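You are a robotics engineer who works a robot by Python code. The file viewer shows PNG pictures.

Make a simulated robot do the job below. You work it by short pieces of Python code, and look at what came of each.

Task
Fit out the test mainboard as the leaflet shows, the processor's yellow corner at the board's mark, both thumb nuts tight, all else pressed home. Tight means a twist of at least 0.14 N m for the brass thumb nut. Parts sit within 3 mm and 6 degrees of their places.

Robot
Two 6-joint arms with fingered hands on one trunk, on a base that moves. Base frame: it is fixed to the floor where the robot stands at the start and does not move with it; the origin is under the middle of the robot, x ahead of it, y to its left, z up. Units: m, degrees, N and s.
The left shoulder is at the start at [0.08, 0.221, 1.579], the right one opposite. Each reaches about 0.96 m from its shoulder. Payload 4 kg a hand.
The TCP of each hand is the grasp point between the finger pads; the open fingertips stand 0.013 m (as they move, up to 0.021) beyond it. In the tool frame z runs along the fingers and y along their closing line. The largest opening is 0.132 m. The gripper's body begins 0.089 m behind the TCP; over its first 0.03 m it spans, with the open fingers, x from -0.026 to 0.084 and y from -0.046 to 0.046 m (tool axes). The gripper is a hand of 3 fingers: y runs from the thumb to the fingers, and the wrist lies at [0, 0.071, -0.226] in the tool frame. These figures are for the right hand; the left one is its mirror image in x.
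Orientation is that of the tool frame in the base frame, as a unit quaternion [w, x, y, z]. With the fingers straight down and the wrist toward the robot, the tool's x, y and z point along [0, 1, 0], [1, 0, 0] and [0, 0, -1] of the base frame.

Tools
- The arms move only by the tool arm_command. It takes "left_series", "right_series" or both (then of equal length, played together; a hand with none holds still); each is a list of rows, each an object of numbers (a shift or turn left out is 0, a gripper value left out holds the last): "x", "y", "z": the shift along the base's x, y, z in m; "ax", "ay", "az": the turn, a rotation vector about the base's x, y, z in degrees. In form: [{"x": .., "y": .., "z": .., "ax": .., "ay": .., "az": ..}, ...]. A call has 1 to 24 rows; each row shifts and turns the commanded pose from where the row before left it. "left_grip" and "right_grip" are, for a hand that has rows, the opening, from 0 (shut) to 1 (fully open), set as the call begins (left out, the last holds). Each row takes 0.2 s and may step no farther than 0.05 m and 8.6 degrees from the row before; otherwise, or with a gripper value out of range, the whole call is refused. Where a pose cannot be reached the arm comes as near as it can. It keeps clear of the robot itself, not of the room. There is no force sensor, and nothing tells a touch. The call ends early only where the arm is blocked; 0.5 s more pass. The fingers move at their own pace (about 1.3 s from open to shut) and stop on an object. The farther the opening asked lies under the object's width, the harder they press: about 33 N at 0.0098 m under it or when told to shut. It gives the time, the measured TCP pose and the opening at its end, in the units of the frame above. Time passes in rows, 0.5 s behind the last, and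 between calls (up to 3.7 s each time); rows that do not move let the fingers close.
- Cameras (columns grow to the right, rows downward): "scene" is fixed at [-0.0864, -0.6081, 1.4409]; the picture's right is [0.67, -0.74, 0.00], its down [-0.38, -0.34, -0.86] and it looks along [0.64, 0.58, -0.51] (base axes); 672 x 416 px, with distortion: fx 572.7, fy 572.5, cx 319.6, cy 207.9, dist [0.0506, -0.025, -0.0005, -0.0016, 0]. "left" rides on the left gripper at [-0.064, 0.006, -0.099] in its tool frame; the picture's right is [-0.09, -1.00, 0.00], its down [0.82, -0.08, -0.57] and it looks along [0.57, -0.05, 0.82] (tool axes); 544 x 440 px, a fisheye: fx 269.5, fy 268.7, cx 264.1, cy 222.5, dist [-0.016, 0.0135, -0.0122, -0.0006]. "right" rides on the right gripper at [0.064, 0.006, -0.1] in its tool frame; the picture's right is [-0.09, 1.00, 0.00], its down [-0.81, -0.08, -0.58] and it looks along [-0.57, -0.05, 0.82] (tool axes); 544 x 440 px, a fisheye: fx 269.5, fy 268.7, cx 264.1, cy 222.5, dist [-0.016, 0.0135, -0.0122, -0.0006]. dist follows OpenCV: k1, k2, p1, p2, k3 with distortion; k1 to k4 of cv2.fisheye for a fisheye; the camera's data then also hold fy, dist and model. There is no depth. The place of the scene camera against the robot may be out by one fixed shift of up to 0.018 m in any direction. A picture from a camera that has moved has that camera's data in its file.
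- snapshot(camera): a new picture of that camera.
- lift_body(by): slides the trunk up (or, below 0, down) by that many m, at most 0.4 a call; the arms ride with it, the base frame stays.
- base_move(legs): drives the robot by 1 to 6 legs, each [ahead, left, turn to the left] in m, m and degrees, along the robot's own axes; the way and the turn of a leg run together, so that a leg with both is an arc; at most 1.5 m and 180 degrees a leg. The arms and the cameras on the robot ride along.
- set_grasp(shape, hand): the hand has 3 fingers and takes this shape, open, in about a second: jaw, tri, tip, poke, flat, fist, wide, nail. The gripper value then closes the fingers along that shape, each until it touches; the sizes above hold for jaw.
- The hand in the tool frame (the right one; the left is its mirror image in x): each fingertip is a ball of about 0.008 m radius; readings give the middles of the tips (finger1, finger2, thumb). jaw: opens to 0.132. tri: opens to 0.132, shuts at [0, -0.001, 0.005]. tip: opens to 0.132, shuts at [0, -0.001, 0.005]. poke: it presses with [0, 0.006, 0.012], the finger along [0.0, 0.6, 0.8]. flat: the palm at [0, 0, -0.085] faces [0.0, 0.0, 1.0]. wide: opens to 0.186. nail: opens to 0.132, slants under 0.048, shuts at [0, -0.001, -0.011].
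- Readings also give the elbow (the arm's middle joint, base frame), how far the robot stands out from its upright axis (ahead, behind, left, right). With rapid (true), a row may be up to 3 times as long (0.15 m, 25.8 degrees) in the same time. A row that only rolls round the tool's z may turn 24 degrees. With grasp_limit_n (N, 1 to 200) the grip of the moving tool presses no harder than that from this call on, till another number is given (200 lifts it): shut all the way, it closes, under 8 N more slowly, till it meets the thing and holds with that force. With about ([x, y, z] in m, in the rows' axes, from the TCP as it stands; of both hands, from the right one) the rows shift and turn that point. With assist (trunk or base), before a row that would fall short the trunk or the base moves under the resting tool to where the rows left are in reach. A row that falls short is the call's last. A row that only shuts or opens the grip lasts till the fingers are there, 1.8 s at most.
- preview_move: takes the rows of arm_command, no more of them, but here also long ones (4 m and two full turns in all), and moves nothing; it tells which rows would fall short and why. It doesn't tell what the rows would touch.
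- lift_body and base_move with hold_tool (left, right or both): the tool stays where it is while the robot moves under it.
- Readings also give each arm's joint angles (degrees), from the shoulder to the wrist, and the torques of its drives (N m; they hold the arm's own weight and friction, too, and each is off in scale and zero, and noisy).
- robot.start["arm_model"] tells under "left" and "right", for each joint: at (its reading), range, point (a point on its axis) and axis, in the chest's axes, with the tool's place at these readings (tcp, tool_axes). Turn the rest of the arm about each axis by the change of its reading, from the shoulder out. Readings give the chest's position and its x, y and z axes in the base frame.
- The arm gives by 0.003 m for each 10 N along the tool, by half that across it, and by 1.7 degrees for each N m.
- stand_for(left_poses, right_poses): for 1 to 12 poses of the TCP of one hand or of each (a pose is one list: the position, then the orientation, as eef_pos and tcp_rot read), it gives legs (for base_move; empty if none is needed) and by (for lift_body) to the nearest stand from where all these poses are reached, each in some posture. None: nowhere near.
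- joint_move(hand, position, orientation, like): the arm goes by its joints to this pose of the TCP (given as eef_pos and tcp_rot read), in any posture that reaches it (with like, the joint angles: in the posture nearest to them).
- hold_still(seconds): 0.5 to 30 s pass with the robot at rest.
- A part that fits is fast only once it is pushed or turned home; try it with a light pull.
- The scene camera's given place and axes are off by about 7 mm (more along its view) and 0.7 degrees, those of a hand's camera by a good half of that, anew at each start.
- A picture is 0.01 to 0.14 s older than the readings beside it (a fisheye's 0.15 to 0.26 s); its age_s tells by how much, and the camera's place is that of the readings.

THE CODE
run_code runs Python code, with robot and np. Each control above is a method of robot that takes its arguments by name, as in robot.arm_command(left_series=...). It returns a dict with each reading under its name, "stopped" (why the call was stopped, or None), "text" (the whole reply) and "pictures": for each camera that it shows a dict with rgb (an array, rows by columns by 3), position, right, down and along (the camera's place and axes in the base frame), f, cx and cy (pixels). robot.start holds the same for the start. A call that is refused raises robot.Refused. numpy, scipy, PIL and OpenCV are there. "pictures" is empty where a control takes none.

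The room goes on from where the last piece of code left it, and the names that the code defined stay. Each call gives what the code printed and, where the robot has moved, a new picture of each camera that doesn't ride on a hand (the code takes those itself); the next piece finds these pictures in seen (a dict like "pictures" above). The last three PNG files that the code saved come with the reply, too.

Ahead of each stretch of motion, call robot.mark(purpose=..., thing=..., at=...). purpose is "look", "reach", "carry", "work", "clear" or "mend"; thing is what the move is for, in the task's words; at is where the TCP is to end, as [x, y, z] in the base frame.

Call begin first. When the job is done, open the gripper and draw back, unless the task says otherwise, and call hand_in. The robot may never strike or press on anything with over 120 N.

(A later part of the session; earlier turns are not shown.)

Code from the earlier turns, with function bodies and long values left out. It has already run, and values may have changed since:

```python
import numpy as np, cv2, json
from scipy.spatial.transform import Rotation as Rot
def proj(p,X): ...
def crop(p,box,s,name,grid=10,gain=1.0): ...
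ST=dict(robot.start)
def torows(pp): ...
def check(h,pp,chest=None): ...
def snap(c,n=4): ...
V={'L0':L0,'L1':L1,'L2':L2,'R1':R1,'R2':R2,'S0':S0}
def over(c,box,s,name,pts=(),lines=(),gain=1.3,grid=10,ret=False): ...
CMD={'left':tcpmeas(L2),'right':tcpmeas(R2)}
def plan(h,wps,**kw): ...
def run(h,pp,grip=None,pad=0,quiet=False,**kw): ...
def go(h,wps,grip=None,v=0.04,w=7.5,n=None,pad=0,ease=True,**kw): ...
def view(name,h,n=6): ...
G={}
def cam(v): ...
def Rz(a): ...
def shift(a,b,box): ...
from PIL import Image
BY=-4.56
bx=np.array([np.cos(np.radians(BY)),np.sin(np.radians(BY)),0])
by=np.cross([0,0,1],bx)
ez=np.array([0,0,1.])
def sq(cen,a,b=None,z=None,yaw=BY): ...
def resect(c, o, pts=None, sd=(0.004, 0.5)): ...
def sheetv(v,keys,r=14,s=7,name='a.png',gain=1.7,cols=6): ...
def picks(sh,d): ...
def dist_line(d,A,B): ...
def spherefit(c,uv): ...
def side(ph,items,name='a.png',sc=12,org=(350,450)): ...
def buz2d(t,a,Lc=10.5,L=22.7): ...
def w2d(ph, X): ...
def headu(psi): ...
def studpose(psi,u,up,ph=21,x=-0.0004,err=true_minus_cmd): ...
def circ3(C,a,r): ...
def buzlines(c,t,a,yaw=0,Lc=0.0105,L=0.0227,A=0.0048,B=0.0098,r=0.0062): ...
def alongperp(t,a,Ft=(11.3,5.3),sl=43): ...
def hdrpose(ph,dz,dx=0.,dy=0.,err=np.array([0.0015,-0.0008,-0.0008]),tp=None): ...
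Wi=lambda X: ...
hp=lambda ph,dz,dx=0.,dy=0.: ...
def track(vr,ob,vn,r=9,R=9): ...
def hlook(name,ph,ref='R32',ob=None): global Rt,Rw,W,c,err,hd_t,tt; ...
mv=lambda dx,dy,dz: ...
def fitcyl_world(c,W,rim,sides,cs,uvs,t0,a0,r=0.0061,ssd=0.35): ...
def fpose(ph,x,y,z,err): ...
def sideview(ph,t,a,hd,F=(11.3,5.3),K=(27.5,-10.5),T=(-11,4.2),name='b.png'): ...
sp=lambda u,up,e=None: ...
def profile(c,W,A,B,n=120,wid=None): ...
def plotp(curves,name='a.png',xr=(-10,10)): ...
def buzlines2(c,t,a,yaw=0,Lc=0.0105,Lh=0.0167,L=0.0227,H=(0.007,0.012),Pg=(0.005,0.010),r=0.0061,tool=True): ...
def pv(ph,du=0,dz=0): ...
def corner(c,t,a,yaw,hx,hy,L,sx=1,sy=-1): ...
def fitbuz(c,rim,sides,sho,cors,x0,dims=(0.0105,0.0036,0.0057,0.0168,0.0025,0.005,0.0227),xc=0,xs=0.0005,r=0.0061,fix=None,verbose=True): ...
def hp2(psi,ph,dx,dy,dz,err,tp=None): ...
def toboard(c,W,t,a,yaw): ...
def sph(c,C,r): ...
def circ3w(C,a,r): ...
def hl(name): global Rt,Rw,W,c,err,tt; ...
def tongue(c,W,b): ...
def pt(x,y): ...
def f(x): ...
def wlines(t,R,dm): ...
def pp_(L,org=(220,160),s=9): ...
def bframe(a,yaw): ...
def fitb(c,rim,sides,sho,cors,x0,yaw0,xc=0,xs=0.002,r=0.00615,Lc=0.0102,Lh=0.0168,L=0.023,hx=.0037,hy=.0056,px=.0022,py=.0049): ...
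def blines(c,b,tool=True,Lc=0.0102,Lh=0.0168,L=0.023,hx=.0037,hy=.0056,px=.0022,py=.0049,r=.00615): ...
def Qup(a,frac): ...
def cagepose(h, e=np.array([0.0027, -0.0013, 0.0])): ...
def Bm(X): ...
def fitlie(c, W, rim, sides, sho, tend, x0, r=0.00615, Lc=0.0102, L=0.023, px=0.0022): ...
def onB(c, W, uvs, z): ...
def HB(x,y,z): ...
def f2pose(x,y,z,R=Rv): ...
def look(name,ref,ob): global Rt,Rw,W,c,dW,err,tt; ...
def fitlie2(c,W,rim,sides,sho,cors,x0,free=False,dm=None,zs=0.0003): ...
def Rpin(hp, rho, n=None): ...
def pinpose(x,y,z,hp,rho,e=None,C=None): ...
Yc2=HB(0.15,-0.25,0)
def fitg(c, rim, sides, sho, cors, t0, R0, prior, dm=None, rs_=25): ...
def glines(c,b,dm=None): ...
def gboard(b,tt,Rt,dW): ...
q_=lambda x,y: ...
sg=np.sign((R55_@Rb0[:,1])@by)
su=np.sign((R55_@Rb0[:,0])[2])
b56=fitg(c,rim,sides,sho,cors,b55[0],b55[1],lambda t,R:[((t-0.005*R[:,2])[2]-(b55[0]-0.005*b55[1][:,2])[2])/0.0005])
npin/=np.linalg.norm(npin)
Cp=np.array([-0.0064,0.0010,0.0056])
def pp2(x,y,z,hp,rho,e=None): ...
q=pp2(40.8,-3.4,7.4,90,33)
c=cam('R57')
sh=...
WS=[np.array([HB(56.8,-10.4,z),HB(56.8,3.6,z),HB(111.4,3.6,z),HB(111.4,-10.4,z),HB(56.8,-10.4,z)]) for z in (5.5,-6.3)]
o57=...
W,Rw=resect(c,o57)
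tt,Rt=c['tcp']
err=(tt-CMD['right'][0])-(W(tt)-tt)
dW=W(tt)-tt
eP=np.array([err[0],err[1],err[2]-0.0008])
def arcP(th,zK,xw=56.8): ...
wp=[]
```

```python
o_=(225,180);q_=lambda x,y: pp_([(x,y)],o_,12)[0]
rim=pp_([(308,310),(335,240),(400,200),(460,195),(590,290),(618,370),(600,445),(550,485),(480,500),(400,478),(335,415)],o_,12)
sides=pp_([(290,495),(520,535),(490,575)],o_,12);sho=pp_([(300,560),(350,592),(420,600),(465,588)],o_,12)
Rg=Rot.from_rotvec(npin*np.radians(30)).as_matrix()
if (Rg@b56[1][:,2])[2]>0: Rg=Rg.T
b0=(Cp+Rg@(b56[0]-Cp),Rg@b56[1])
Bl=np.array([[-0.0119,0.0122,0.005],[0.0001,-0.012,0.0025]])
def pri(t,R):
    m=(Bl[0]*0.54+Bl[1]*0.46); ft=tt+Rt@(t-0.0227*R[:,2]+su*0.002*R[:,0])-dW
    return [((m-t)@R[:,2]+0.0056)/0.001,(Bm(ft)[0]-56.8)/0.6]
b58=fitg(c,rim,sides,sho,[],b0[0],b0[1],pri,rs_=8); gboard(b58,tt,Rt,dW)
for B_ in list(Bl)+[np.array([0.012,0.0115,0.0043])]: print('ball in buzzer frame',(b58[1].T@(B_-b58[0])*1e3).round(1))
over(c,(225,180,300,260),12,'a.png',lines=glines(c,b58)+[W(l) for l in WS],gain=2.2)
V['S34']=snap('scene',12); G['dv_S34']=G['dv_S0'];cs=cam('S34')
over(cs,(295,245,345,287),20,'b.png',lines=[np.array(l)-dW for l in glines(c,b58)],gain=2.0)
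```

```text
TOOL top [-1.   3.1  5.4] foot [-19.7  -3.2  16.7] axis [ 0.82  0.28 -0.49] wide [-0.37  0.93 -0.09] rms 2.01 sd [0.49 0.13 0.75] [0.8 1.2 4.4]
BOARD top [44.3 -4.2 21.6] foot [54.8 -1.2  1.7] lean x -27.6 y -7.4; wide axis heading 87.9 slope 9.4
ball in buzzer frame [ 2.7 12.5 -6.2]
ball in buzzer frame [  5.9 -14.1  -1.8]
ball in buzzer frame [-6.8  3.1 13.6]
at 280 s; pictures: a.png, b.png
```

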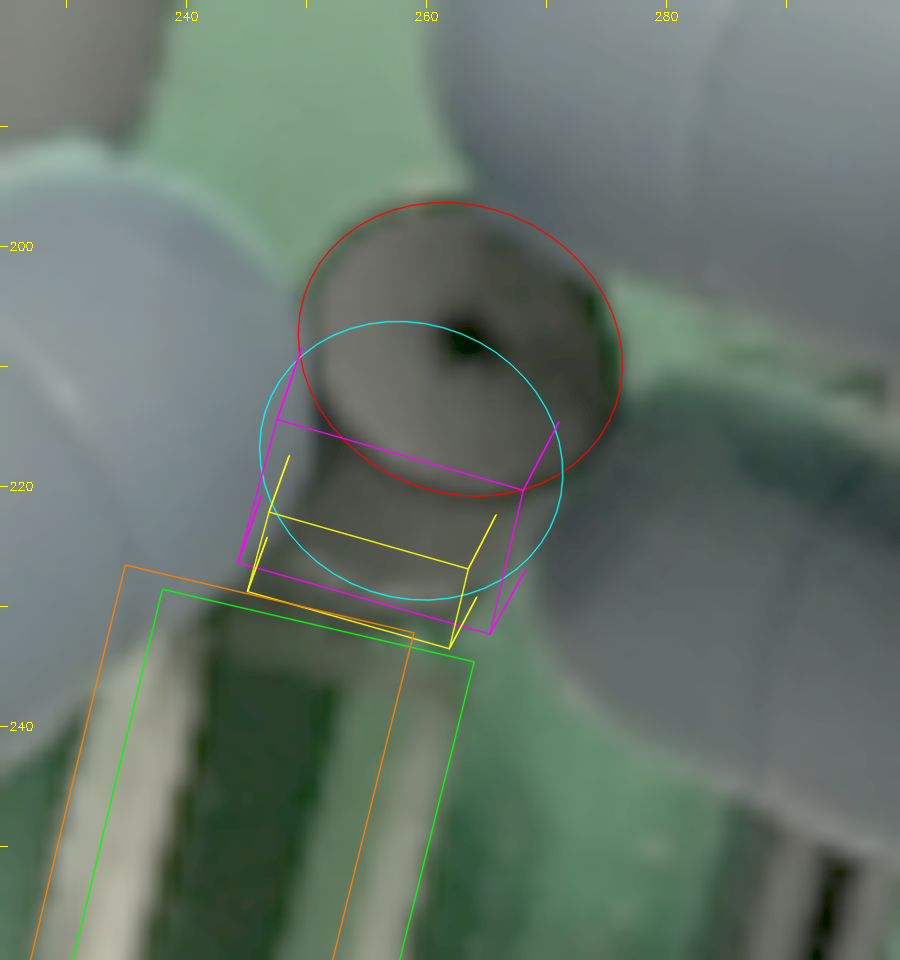

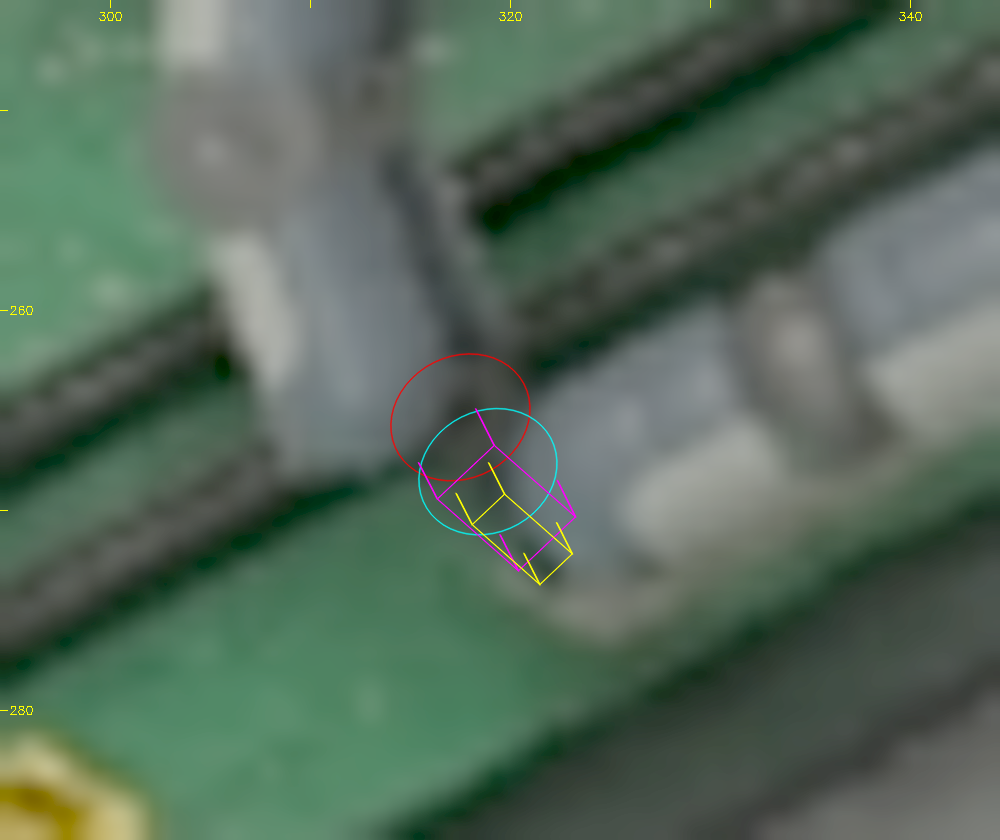

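```python
rim=pp_([(308,310),(335,240),(400,200),(460,195),(590,290),(618,370),(600,445),(550,485),(480,500),(400,478),(335,415)],o_,12)
sho=pp_([(300,560),(350,592),(420,600)],o_,12)
b58=fitg(c,rim,[],sho,[],b0[0],b0[1],pri,rs_=5); gboard(b58,tt,Rt,dW)
for B_ in list(Bl)+[np.array([0.012,0.0115,0.0043])]: print('ball in buzzer frame',(b58[1].T@(B_-b58[0])*1e3).round(1))
over(c,(235,188,285,242),16,'a.png',lines=glines(c,b58),gain=2.8)
crop(c,(235,188,285,242),16,'b.png',gain=2.8)
for rho in (40,45,50,55,60,65):
    q=pp2(2,0,19,90,rho);pp=plan('right',[q],n=6);print(rho,check('right',pp),'wrist',(q[0]+q[1]@np.array([0,0.071,-0.226])).round(3))
print(robot.start['arm_model']['right']['range'])
```

```text
TOOL top [-0.2  3.3  4. ] foot [-17.6  -6.1  15.1] axis [ 0.77  0.41 -0.49] wide [-0.48  0.87 -0.02] rms 0.36 sd [0.53 0.12 0.8 ] [2.3 1.2 2.5]
BOARD top [44.3 -4.4 23.2] foot [54.9 -4.8  3.1] lean x -27.8 y 1.0; wide axis heading 84.0 slope 2.1
ball in buzzer frame [ 1.8 13.5 -5.8]
ball in buzzer frame [  5.1 -13.5  -5.3]
ball in buzzer frame [-7.4  1.3 12.7]
40 ([21, 20, 19, 18, 18, 17, 16], array([-27.,  16.,   0.,  49., -17., -98., -92.])) wrist [ 0.585 -0.023  1.049]
45 ([21, 20, 20, 19, 18, 18, 18], array([-26.,  21.,   0.,  38., -15., -97., -94.])) wrist [ 0.602 -0.025  1.037]
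50 ([21, 20, 20, 20, 21, 19, 7], array([-25.,  35.,   0.,   9., -14., -86., -93.])) wrist [ 0.618 -0.026  1.024]
55 ([21, 21, 21, 22, -999, -999, -999], array([-24.,  32.,   0.,  15., -12., -92., -97.])) wrist [ 0.633 -0.027  1.01 ]
60 ([21, 21, 22, -999, -999, -999, -999], array([ -23.,   34.,    0.,   10.,  -11.,  -93., -100.])) wrist [ 0.646 -0.028  0.994]
65 ([21, 21, 24, -999, -999, -999, -999], array([ -23.,   26.,    0.,   27.,  -10., -105., -104.])) wrist [ 0.659 -0.029  0.977]
[[-107.0, 107.0], [-66.0, 124.0], [0.0, 0.0], [2.0, 147.0], [-164.0, 164.0], [-115.0, 115.0], [-172.0, 172.0]]
at 280 s; pictures: a.png, b.png
```

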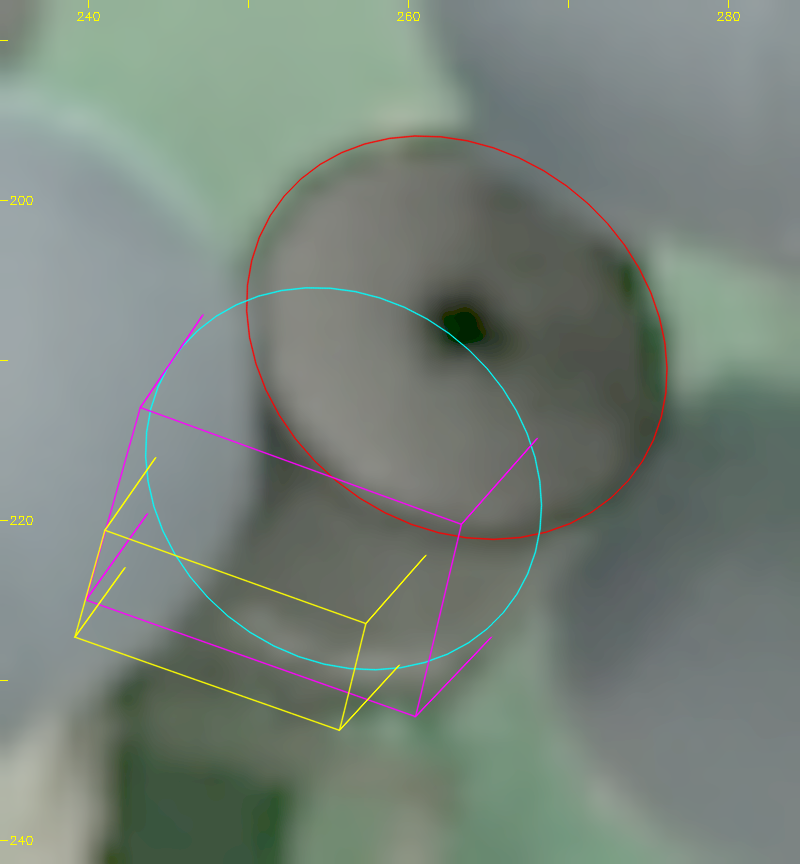

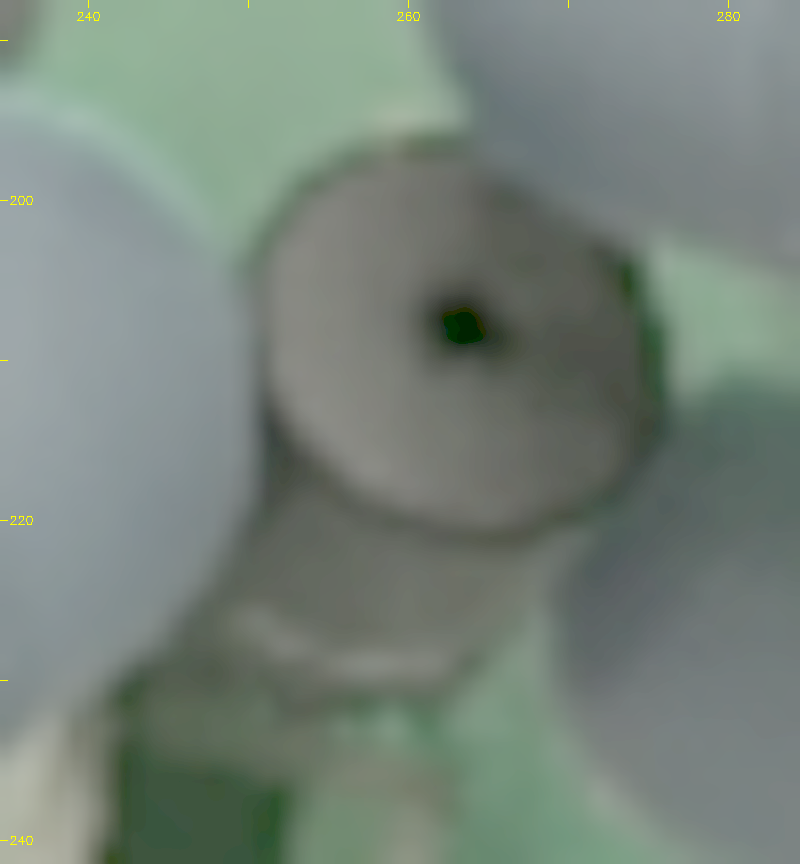

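```python
def bframeW(lx,ly,tw=0):
    a=np.array([np.tan(np.radians(lx)),np.tan(np.radians(ly)),1.]);a/=np.linalg.norm(a)
    hd=np.array([-np.sin(np.radians(tw)),np.cos(np.radians(tw)),0]);e=hd-ez*(hd@a)/a[2];e/=np.linalg.norm(e)
    return Rz(BY)@np.c_[np.cross(e,a),e,a]
def bpose(b,x,y,z,lx,ly,tw=0,e=None):
    # CMD pose that puts the foot centre at header+(x,y,z)
    Rb=b[1].copy()
    if (CMD['right'][1]@Rb[:,1])@by<0: Rb=Rb@np.diag([-1,-1,1.])
    R=bframeW(lx,ly,tw)@Rb.T;return (HB(x,y,z)-R@(b[0]-0.0227*b[1][:,2])-(eP if e is None else e),R)
eP=np.array([0.0021,-0.0016,-0.0005])
q=bpose(b58,0.6,-0.25,5.0,-17,3,-2)
gboard(b58,q[0]+eP,q[1],np.zeros(3))
pp=plan('right',[mv(-4,0,1.5),(q[0]+ez*0.002+bx*0.012,q[1]),q],v=0.012,w=4)
print(len(pp),robot.preview_move(right_series=torows(pp))['text'],check('right',pp))
```

```text
BOARD top [-6.   0.9 26.7] foot [ 0.6 -0.3  5. ] lean x -17.0 y 2.9; wide axis heading 88.0 slope -2.4
7 every row is in reach
right fingertips at the last pose, as now bent (base frame): [[0.441, -0.055, 0.862], [0.456, -0.043, 0.846], [0.456, -0.07, 0.848]] ([21, 20, 19, 18, 19, 18, 17], array([-30.,  22.,   0.,  37., -19., -97., -93.]))
at 280 s; pictures: scene
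```

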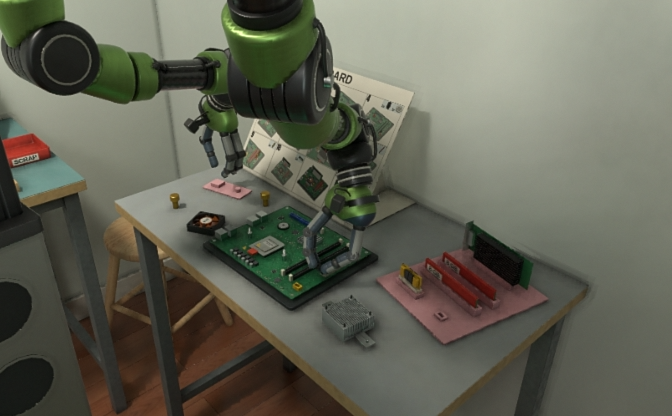

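```python
robot.mark(purpose='carry',thing='buzzer',at=q[0].tolist())
run('right',pp,pad=3)
view('R59','right');c=cam('R59');print(ST['right_fingertips'])
sh=sheetv('R59',['hsL','cA','cB','cC','cD','cF','r1f','r2f','sFR','studR','studL','pp','sNR','r1n','r2n','coin','nutA','cE'],r=12,s=10,name='c.png')
over(c,(225,188,285,255),14,'a.png',lines=glines(c,b58),gain=2.0)
crop(c,(225,188,285,255),14,'b.png',gain=2.0)
```

```text
right t281.5 at [ 0.4561 -0.0602  0.8534] err mm [ 3.  -1.3 -0.5] deg [-0.3   0.2  -0.01] w 0.0094 q [-29.5, 22.4, 0.0, 35.4, -18.9, -96.8, -92.3] tau [-0.71, 10.24, -2.79, 5.93, -0.06, -0.93, 0.26] stopped None
[[0.0128, 0.0115, 0.0042], [-0.0126, 0.0127, 0.0049], [0.0006, -0.0107, 0.0024]]
at 282 s; pictures: scene, c.png, a.png, b.png
```

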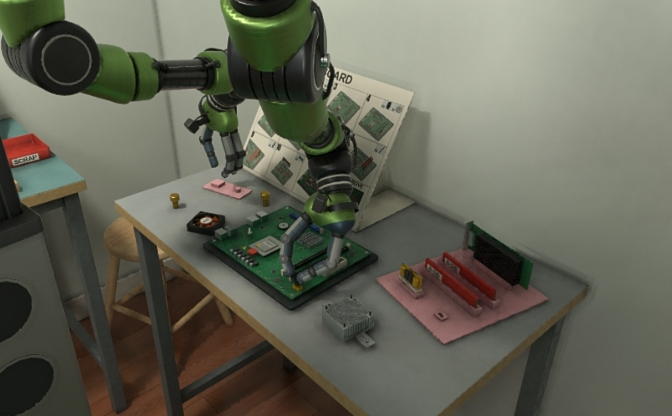

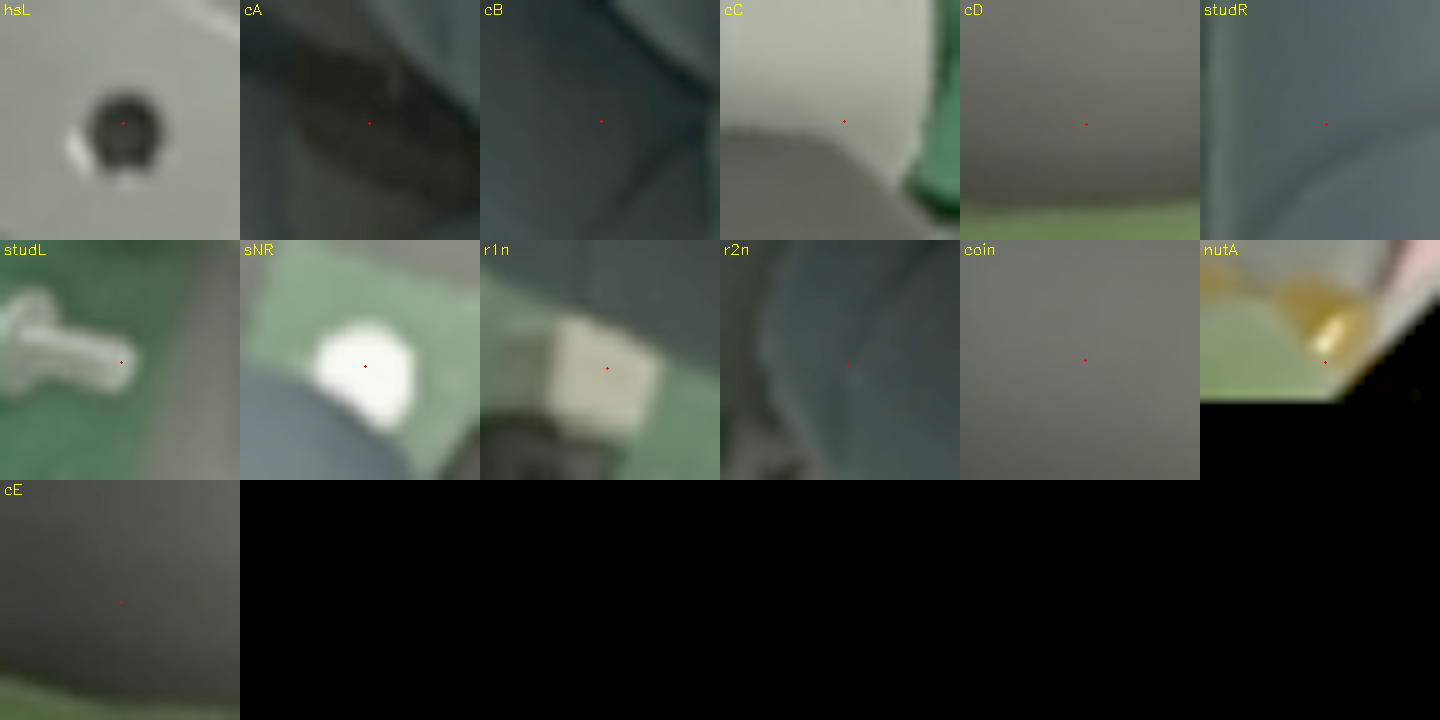

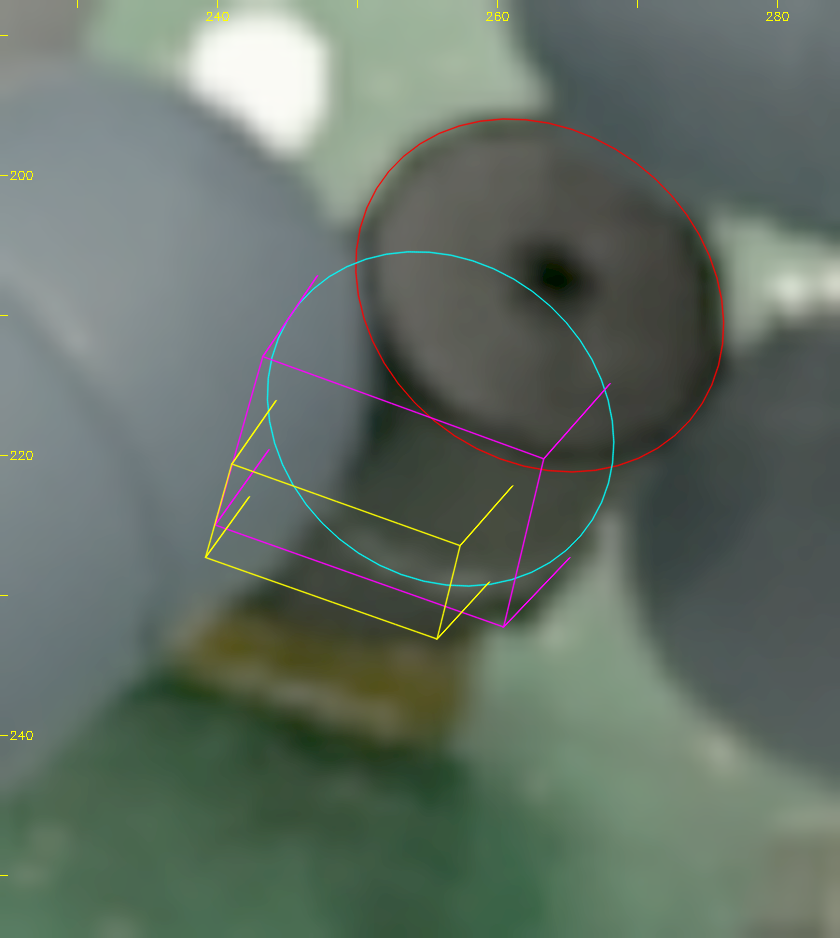

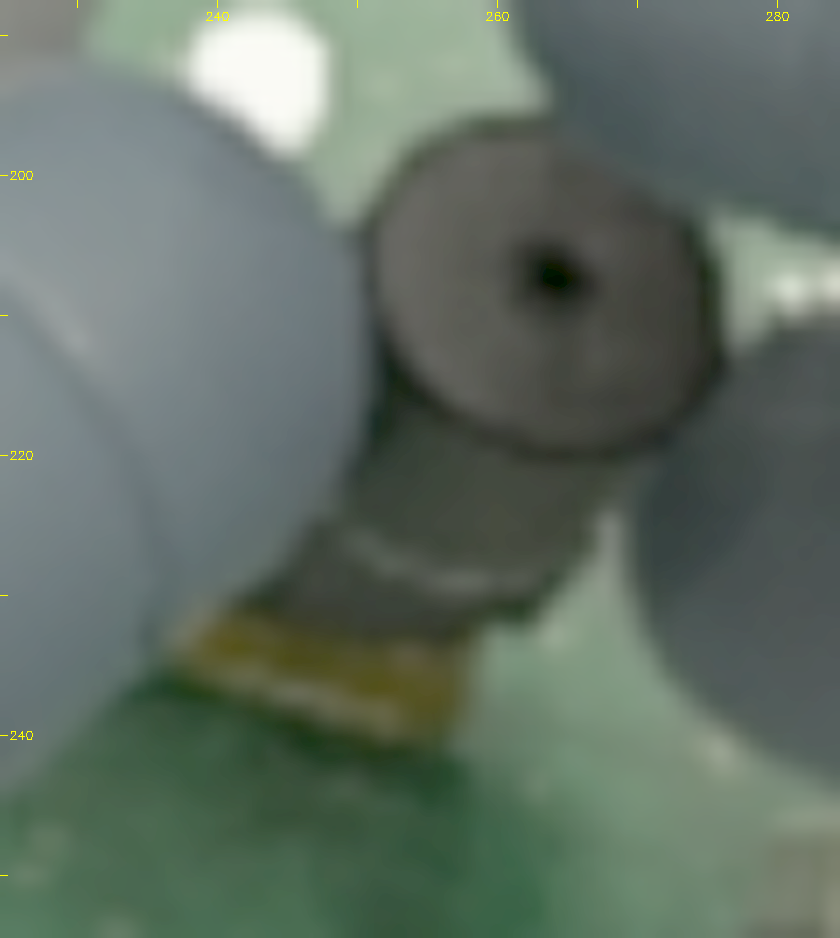

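```python
for k,v_ in dict(wNR=(56.8,-10.4,5.5),wNL=(56.8,3.6,5.5),wFL=(111.4,3.6,5.5),wFR=(111.4,-10.4,5.5)).items(): G[k]=HB(*v_)
o59=picks(sh,{'hsL':(126,131),'sNR':(363,372),'r1n':(603,379),'studL':(124,367)})
view('R59','right',n=20);c=cam('R59')
W,Rw=resect(c,o59); tt,Rt=c['tcp']; err=(tt-CMD['right'][0])-(W(tt)-tt); dW=W(tt)-tt; print(err*1e3); gboard(b58,tt,Rt,dW)
HD=[np.array(sq(Yc2,0.00275,0.0053)),np.array(sq(Yc2,0.0049,0.0074)),np.array(sq(Yc2-ez*0.0063,0.0049,0.0074))]
over(c,(232,216,272,246),26,'a.png',lines=[W(l) for l in HD],gain=2.2)
im=c['rgb'][216:246,232:272].astype(float);yl=(im[...,0]+im[...,1])/2-im[...,2];rb=im[...,0]-im[...,2]
g=np.clip((rb-rb.min())/(rb.max()-rb.min())*255,0,255).astype(np.uint8)
lum=im.mean(2);l8=np.clip((lum-5)/45*255,0,255).astype(np.uint8)
Image.fromarray(np.vstack([cv2.resize(x,None,fx=20,fy=20,interpolation=cv2.INTER_CUBIC) for x in (g,l8)])).save('b.png')
over(c,(0,0,544,440),2,'c.png',lines=[W(l) for l in WS],grid=20,gain=1.4)
```

```text
t [ 0.4563 -0.0603  0.8527] ypr [0.02 0.13 0.25] sd [0.34 0.21 0.48] [0.2  0.48 0.11] rms px 0.12
world seen shifted by mm [ 0.5  -0.13 -0.28] {'hsL': [-0.1, 0.0], 'sNR': [0.0, 0.2], 'r1n': [0.1, -0.3], 'studL': [-0.0, 0.0]}
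[ 2.28496588 -1.15192703 -0.68439129]
BOARD top [-5.9  1.3 26.5] foot [0.7 0.1 4.8] lean x -16.8 y 3.2; wide axis heading 87.9 slope -2.7
at 282 s; pictures: a.png, b.png, c.png
```

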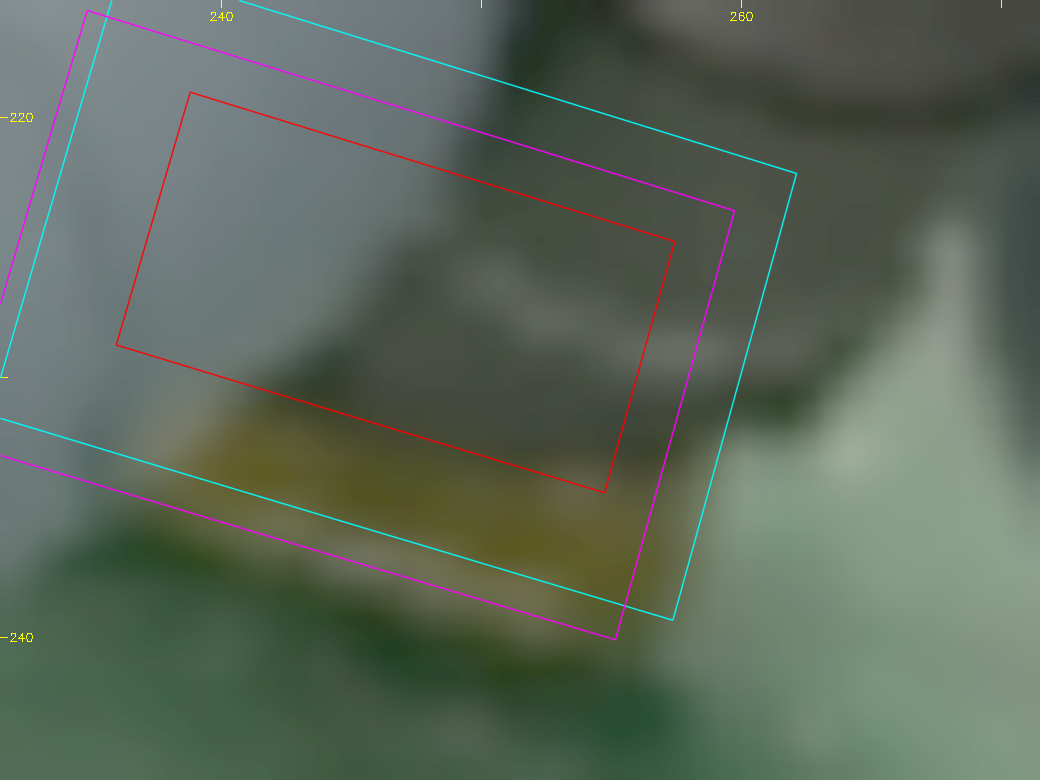

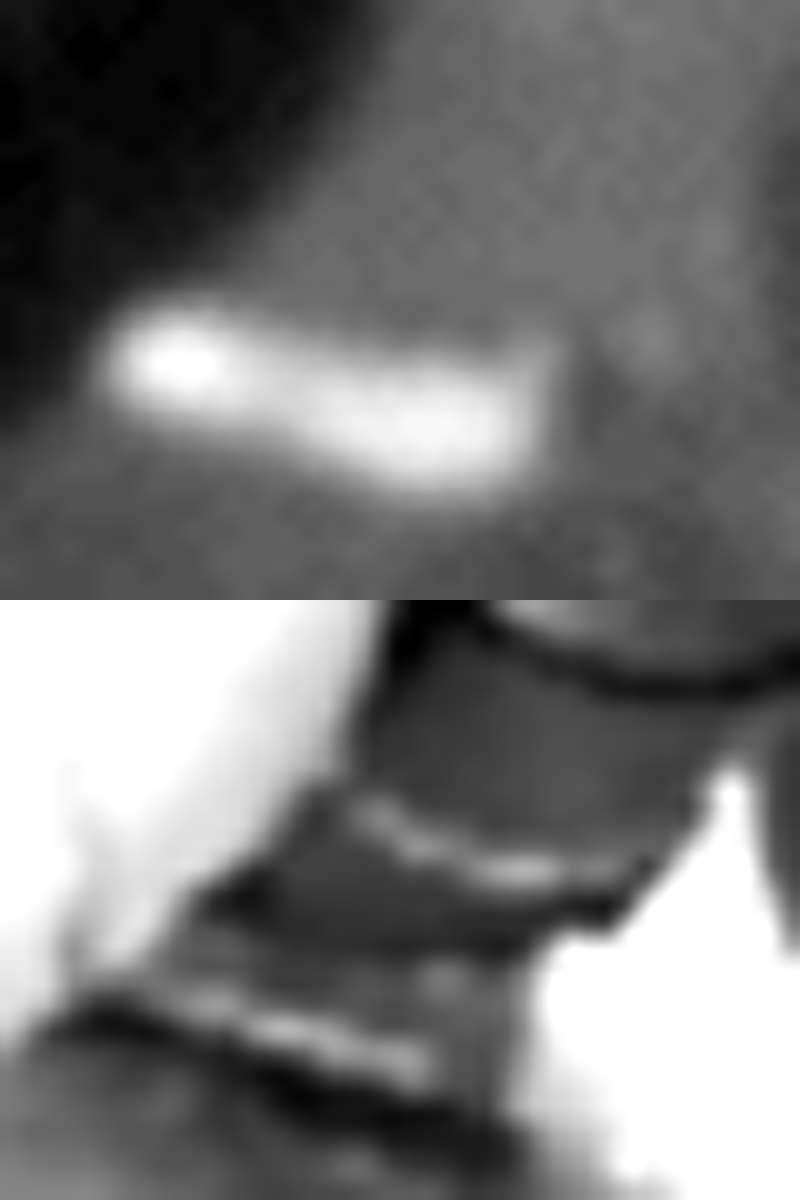

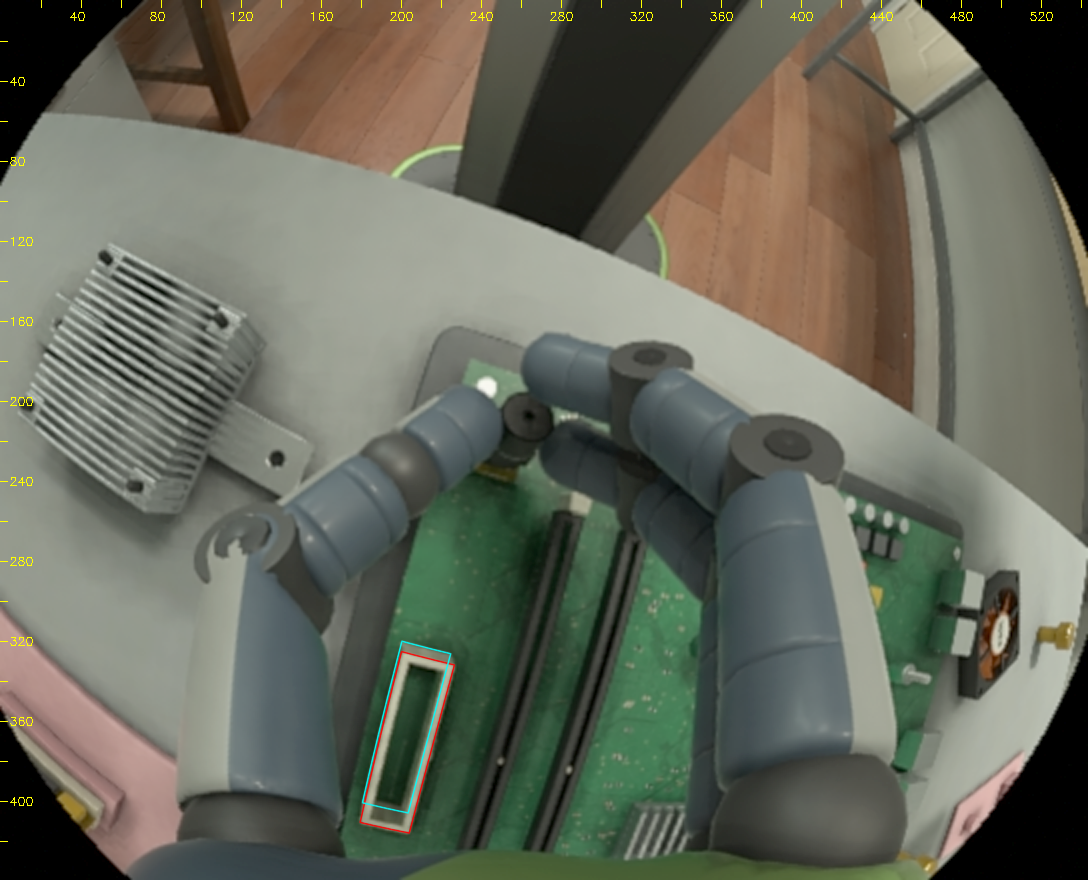

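```python
V['S35']=snap('scene',20); G['dv_S35']=G['dv_S0'];cs=cam('S35')
im1=over(cs,(282,262,314,294),24,'a.png',lines=[np.array(l)-dW for l in glines(c,b58)]+HD[:2],gain=2.2)
crop(cs,(282,262,314,294),24,'a.png',gain=2.2)
Image.fromarray(np.hstack([im1,np.array(Image.open('a.png'))])).save('a.png')
ims=[]
for v_ in ('R58','R59'):
    im=V[v_]['rgb'][218:242,236:270].astype(float)
    x=np.clip((im-8)/60,0,1)**0.8*255
    ims.append(cv2.resize(x.astype(np.uint8),None,fx=22,fy=22,interpolation=cv2.INTER_NEAREST))
Image.fromarray(np.hstack(ims)).save('b.png')
```

```text
at 282 s; pictures: a.png, b.png
```

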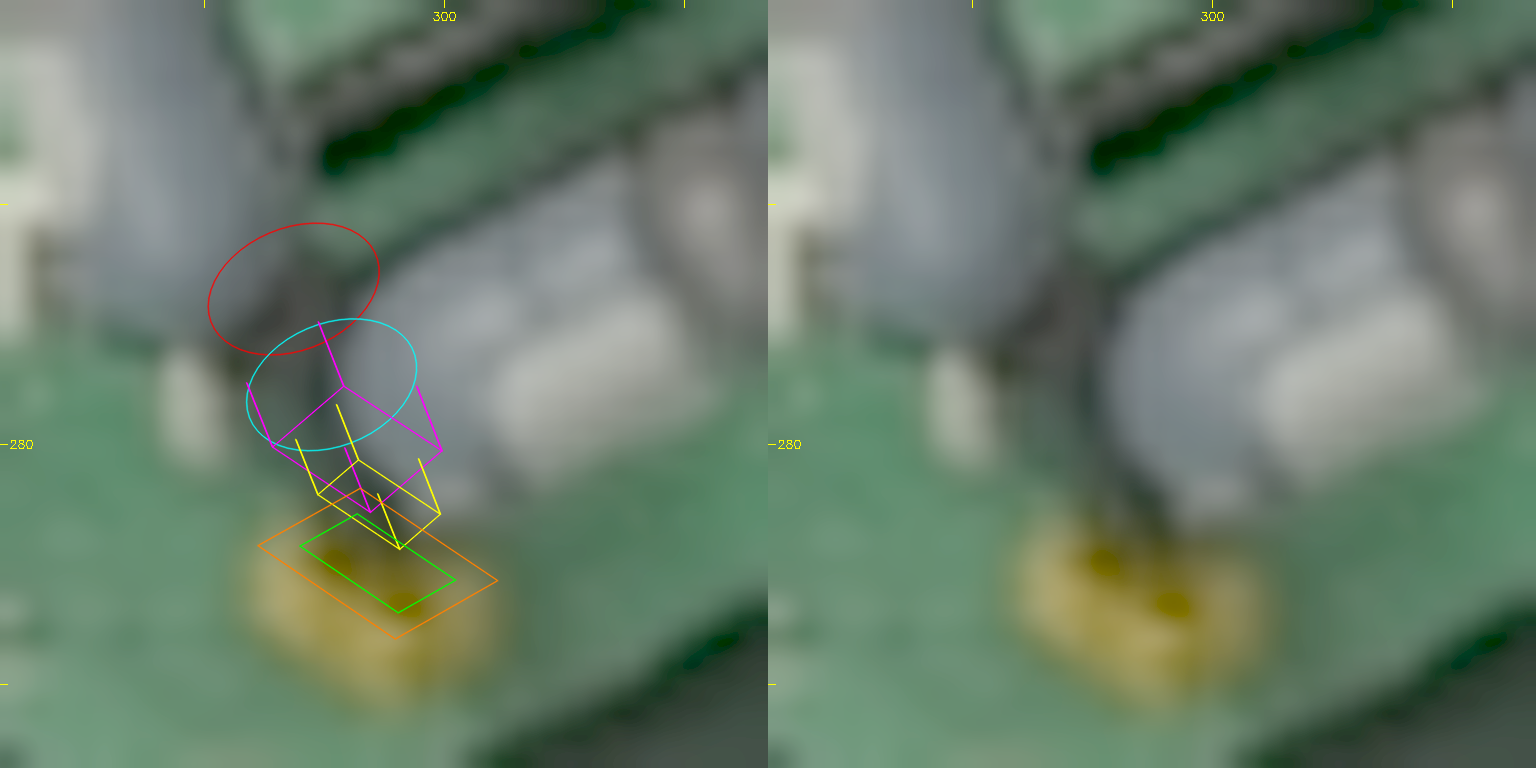

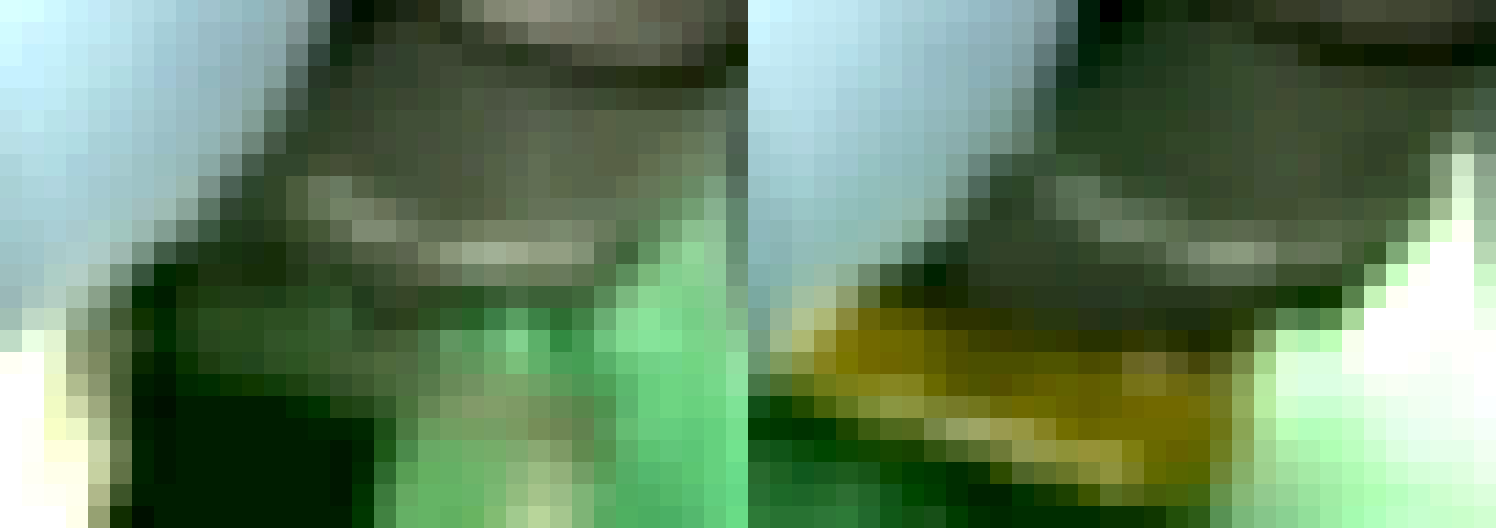

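```python
o_=(225,188);q_=lambda x,y: pp_([(x,y)],o_,14)[0]
rim=pp_([(362,260),(390,180),(450,130),(520,115),(700,240),(722,330),(700,400),(640,450),(560,460),(470,430),(390,355)],o_,14)
sho=pp_([(345,545),(400,575),(470,586),(520,578)],o_,14);sides=pp_([(612,490),(590,545)],o_,14)
def pri(t,R):
    m=(Bl[0]*0.54+Bl[1]*0.46); return [((m-t)@R[:,2]+0.0055)/0.0008,((m-t)@R[:,0]*su-0.0033)/0.0012]
for cors in ([('p',su,sg,np.array([257.8,233.4])),('h',su,sg,np.array([262.5,232.0]))],[('h',su,sg,np.array([262.5,232.0]))],[('p',su,sg,np.array([262.5,232.0])),('p',su,-sg,np.array([245.3,232.0]))]):
    b59=fitg(c,rim,sides,sho,cors,b58[0],b58[1],pri,rs_=10); gboard(b59,tt,Rt,dW)
    ims.append(over(c,(236,192,282,242),11,'a.png',lines=glines(c,b59),gain=2.4))
    if len(cors)==2 and cors[1][0]=='h': b59a=b59
Image.fromarray(np.hstack(ims[-3:])).save('a.png')
```

```text
TOOL top [-0.4  3.3  4.8] foot [-18.5  -5.7  15.1] axis [ 0.8   0.4  -0.45] wide [-0.41  0.91  0.08] rms 0.49 sd [0.43 0.11 0.65] [0.7 1.2 3.5]
BOARD top [-6.3  1.5 25.8] foot [1.1 0.8 4.3] lean x -18.9 y 1.6; wide axis heading 95.2 slope -3.5
TOOL top [-0.4  3.3  4.8] foot [-18.5  -5.9  15. ] axis [ 0.8   0.41 -0.45] wide [-0.41  0.91  0.09] rms 0.48 sd [0.43 0.12 0.66] [0.9 1.2 2.2]
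BOARD top [-6.3  1.5 25.8] foot [1.2 0.6 4.4] lean x -19.2 y 2.1; wide axis heading 95.4 slope -4.1
TOOL top [-0.6  3.2  5.1] foot [-19.3  -4.1  15.8] axis [ 0.82  0.32 -0.47] wide [-0.24  0.94  0.22] rms 1.11 sd [0.42 0.12 0.64] [0.7 0.7 2.1]
BOARD top [-6.4  1.4 25.4] foot [0.6 2.6 3.8] lean x -17.8 y -2.9; wide axis heading 108.1 slope -2.8
at 282 s; pictures: a.png
```

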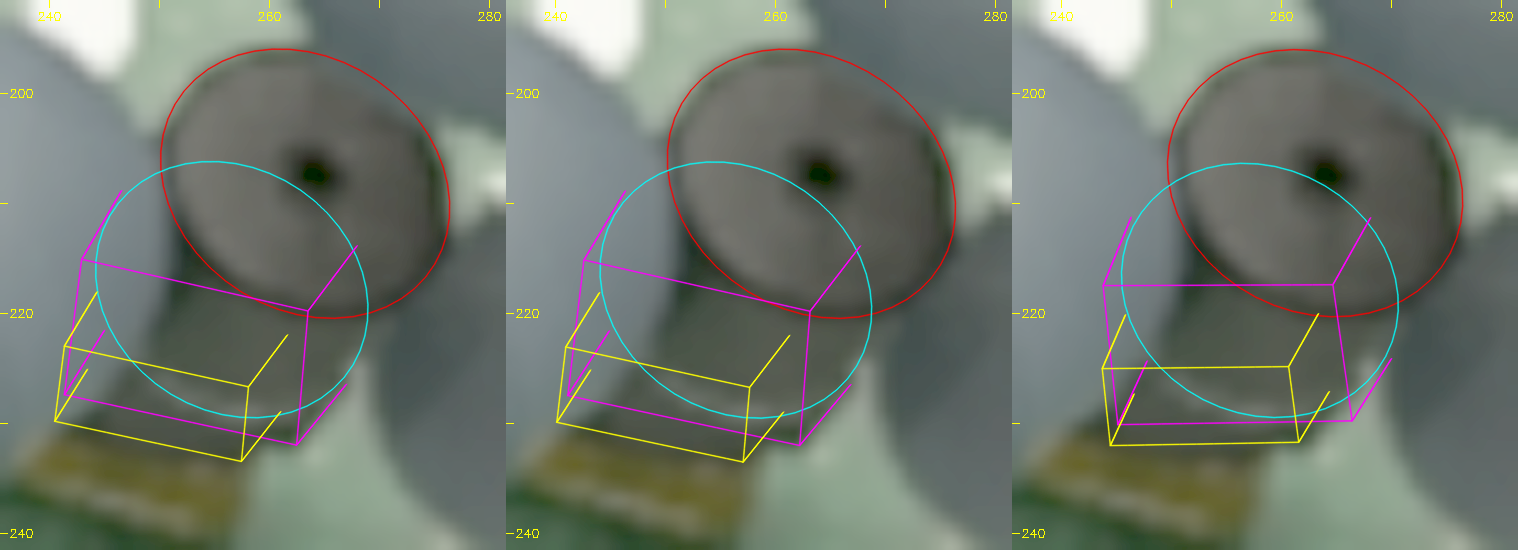

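```python
b59=b59a
eP=np.array([0.0022,-0.0014,-0.0004])
q1=bpose(b59,0.7,-0.45,3.0,-17,4,1);q2=bpose(b59,0.7,-0.45,1.2,-17,4,1)
pp=[CMD['right'],q1,q2];print(check('right',pp+[bpose(b59,0.8,-0.3,-4.5,-17,4,1)]))
robot.mark(purpose='carry',thing='buzzer',at=q2[0].tolist())
run('right',pp,pad=2)
o59['wNR']=tuple(proj(c,W(G['wNR'])[None])[0]);o59['wNL']=tuple(proj(c,W(G['wNL'])[None])[0]);o59['wFR']=tuple(proj(c,W(G['wFR'])[None])[0]);o59['wFL']=tuple(proj(c,W(G['wFL'])[None])[0])
def hlook(name,ref='R59',ob=None,b=None):
    view(name,'right',n=14);o=look(name,ref,ob or o59);b=b or b59;gboard(b,tt,Rt,dW)
    print('buzzer top shift',shift(V['R59'],V[name],(255,200,273,216)),'shoulder',shift(V['R59'],V[name],(250,222,264,230)))
    i1=over(c,(232,192,282,246),14,'a.png',lines=glines(c,b)+[W(l) for l in HD[:2]],gain=2.4);crop(c,(232,192,282,246),14,'a.png',gain=2.4)
    Image.fromarray(np.hstack([i1,np.array(Image.open('a.png'))])).save('a.png');return o
o60=hlook('R60')
```

```text
([17, 19, 20, 15], array([-28.,  30.,   0.,  18., -17., -90., -88.]))
right t283.1 at [ 0.4561 -0.0607  0.8496] err mm [ 2.8 -1.4 -1. ] deg [ 0.04 -0.06 -0.04] w 0.0102 q [-27.9, 26.8, 0.0, 25.9, -16.8, -94.4, -89.3] tau [-1.04, 9.54, -2.23, 6.01, -0.14, -0.92, 0.33] stopped None
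t [ 0.4555 -0.0621  0.8489] ypr [-0.05 -0.05  0.18] sd [0.26 0.19 0.4 ] [0.16 0.35 0.09] rms px 0.32
world seen shifted by mm [-0.45 -0.9  -0.5 ] {'hsL': [0.0, 0.0], 'sNR': [0.2, -0.1], 'studL': [-0.1, 0.2], 'wNR': [-0.5, 0.2], 'wNL': [-0.4, -0.8], 'wFR': [0.2, 0.7], 'wFL': [0.5, -0.3]}
err [ 3.12 -1.03 -0.66] tips [[-15.3, 4.2, 34.0], [0.5, 14.7, 17.0], [-0.5, -11.9, 21.1]]
BOARD top [-5.   1.5 22.6] foot [ 1.6 -0.   0.9] lean x -17.1 y 3.8; wide axis heading 91.0 slope -4.3
buzzer top shift (array([ 1.19, -1.99], dtype=float32), 0.943) shoulder (array([-11.35,   2.27], dtype=float32), 0)
at 283 s; pictures: scene, a.png
```

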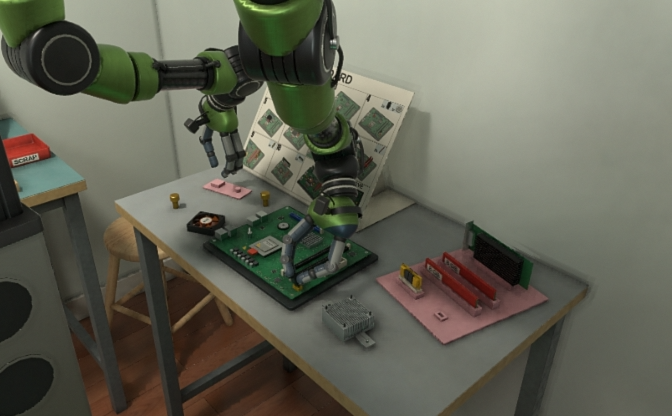

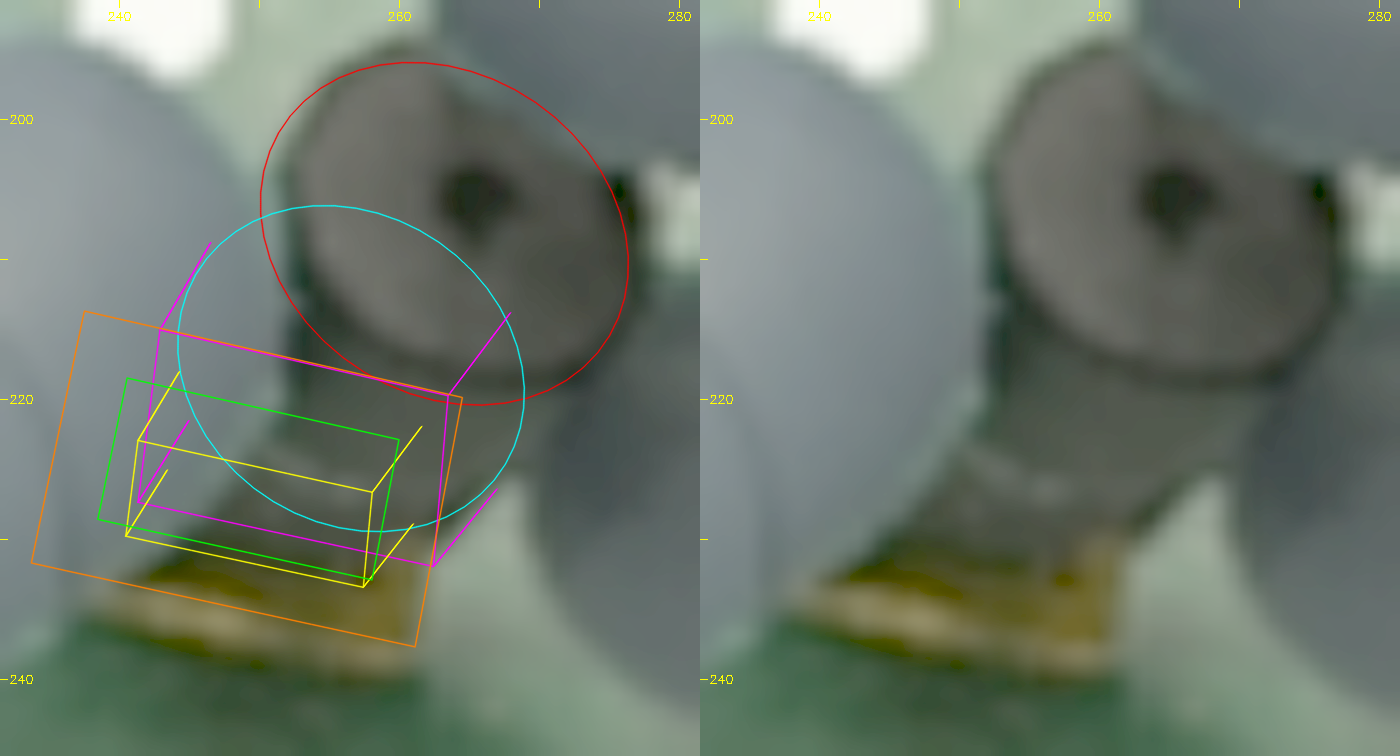

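```python
V['S36']=snap('scene',20); G['dv_S36']=G['dv_S0'];cs=cam('S36')
im1=over(cs,(282,262,314,294),24,'a.png',lines=[np.array(l)-dW for l in glines(c,b59)]+HD[:2],gain=2.2)
crop(cs,(282,262,314,294),24,'a.png',gain=2.2)
Image.fromarray(np.hstack([im1,np.array(Image.open('a.png'))])).save('a.png')
print(ST['right_fingertips'],ST['time'])
for nm,box in (('thumb',(222,188,250,212)),('f2',(266,228,300,250)),('f1',(262,170,300,196))): print(nm,shift(V['R59'],V['R60'],box),shift(V['R58'],V['R59'],box))
Image.fromarray(np.hstack([cv2.resize((np.clip(V[v_]['rgb'][188:246,236:286]/110.,0,1)**0.7*255).astype(np.uint8),None,fx=10,fy=10,interpolation=cv2.INTER_CUBIC) for v_ in ('R58','R59','R60')])).save('b.png')
```

```text
[[0.0128, 0.0115, 0.0042], [-0.0126, 0.0127, 0.0049], [0.0006, -0.0107, 0.0024]] 283.1
thumb (array([-0.77, -0.58], dtype=float32), 0.984) (array([ 1.93, 14.84], dtype=float32), 0)
f2 (array([2.08, 1.45], dtype=float32), 0.895) (array([-3.57, -1.  ], dtype=float32), 0.67)
f1 (array([-0.07,  0.33], dtype=float32), 0.987) (array([ 0.24, -1.13], dtype=float32), 0.978)
at 283 s; pictures: a.png, b.png
```

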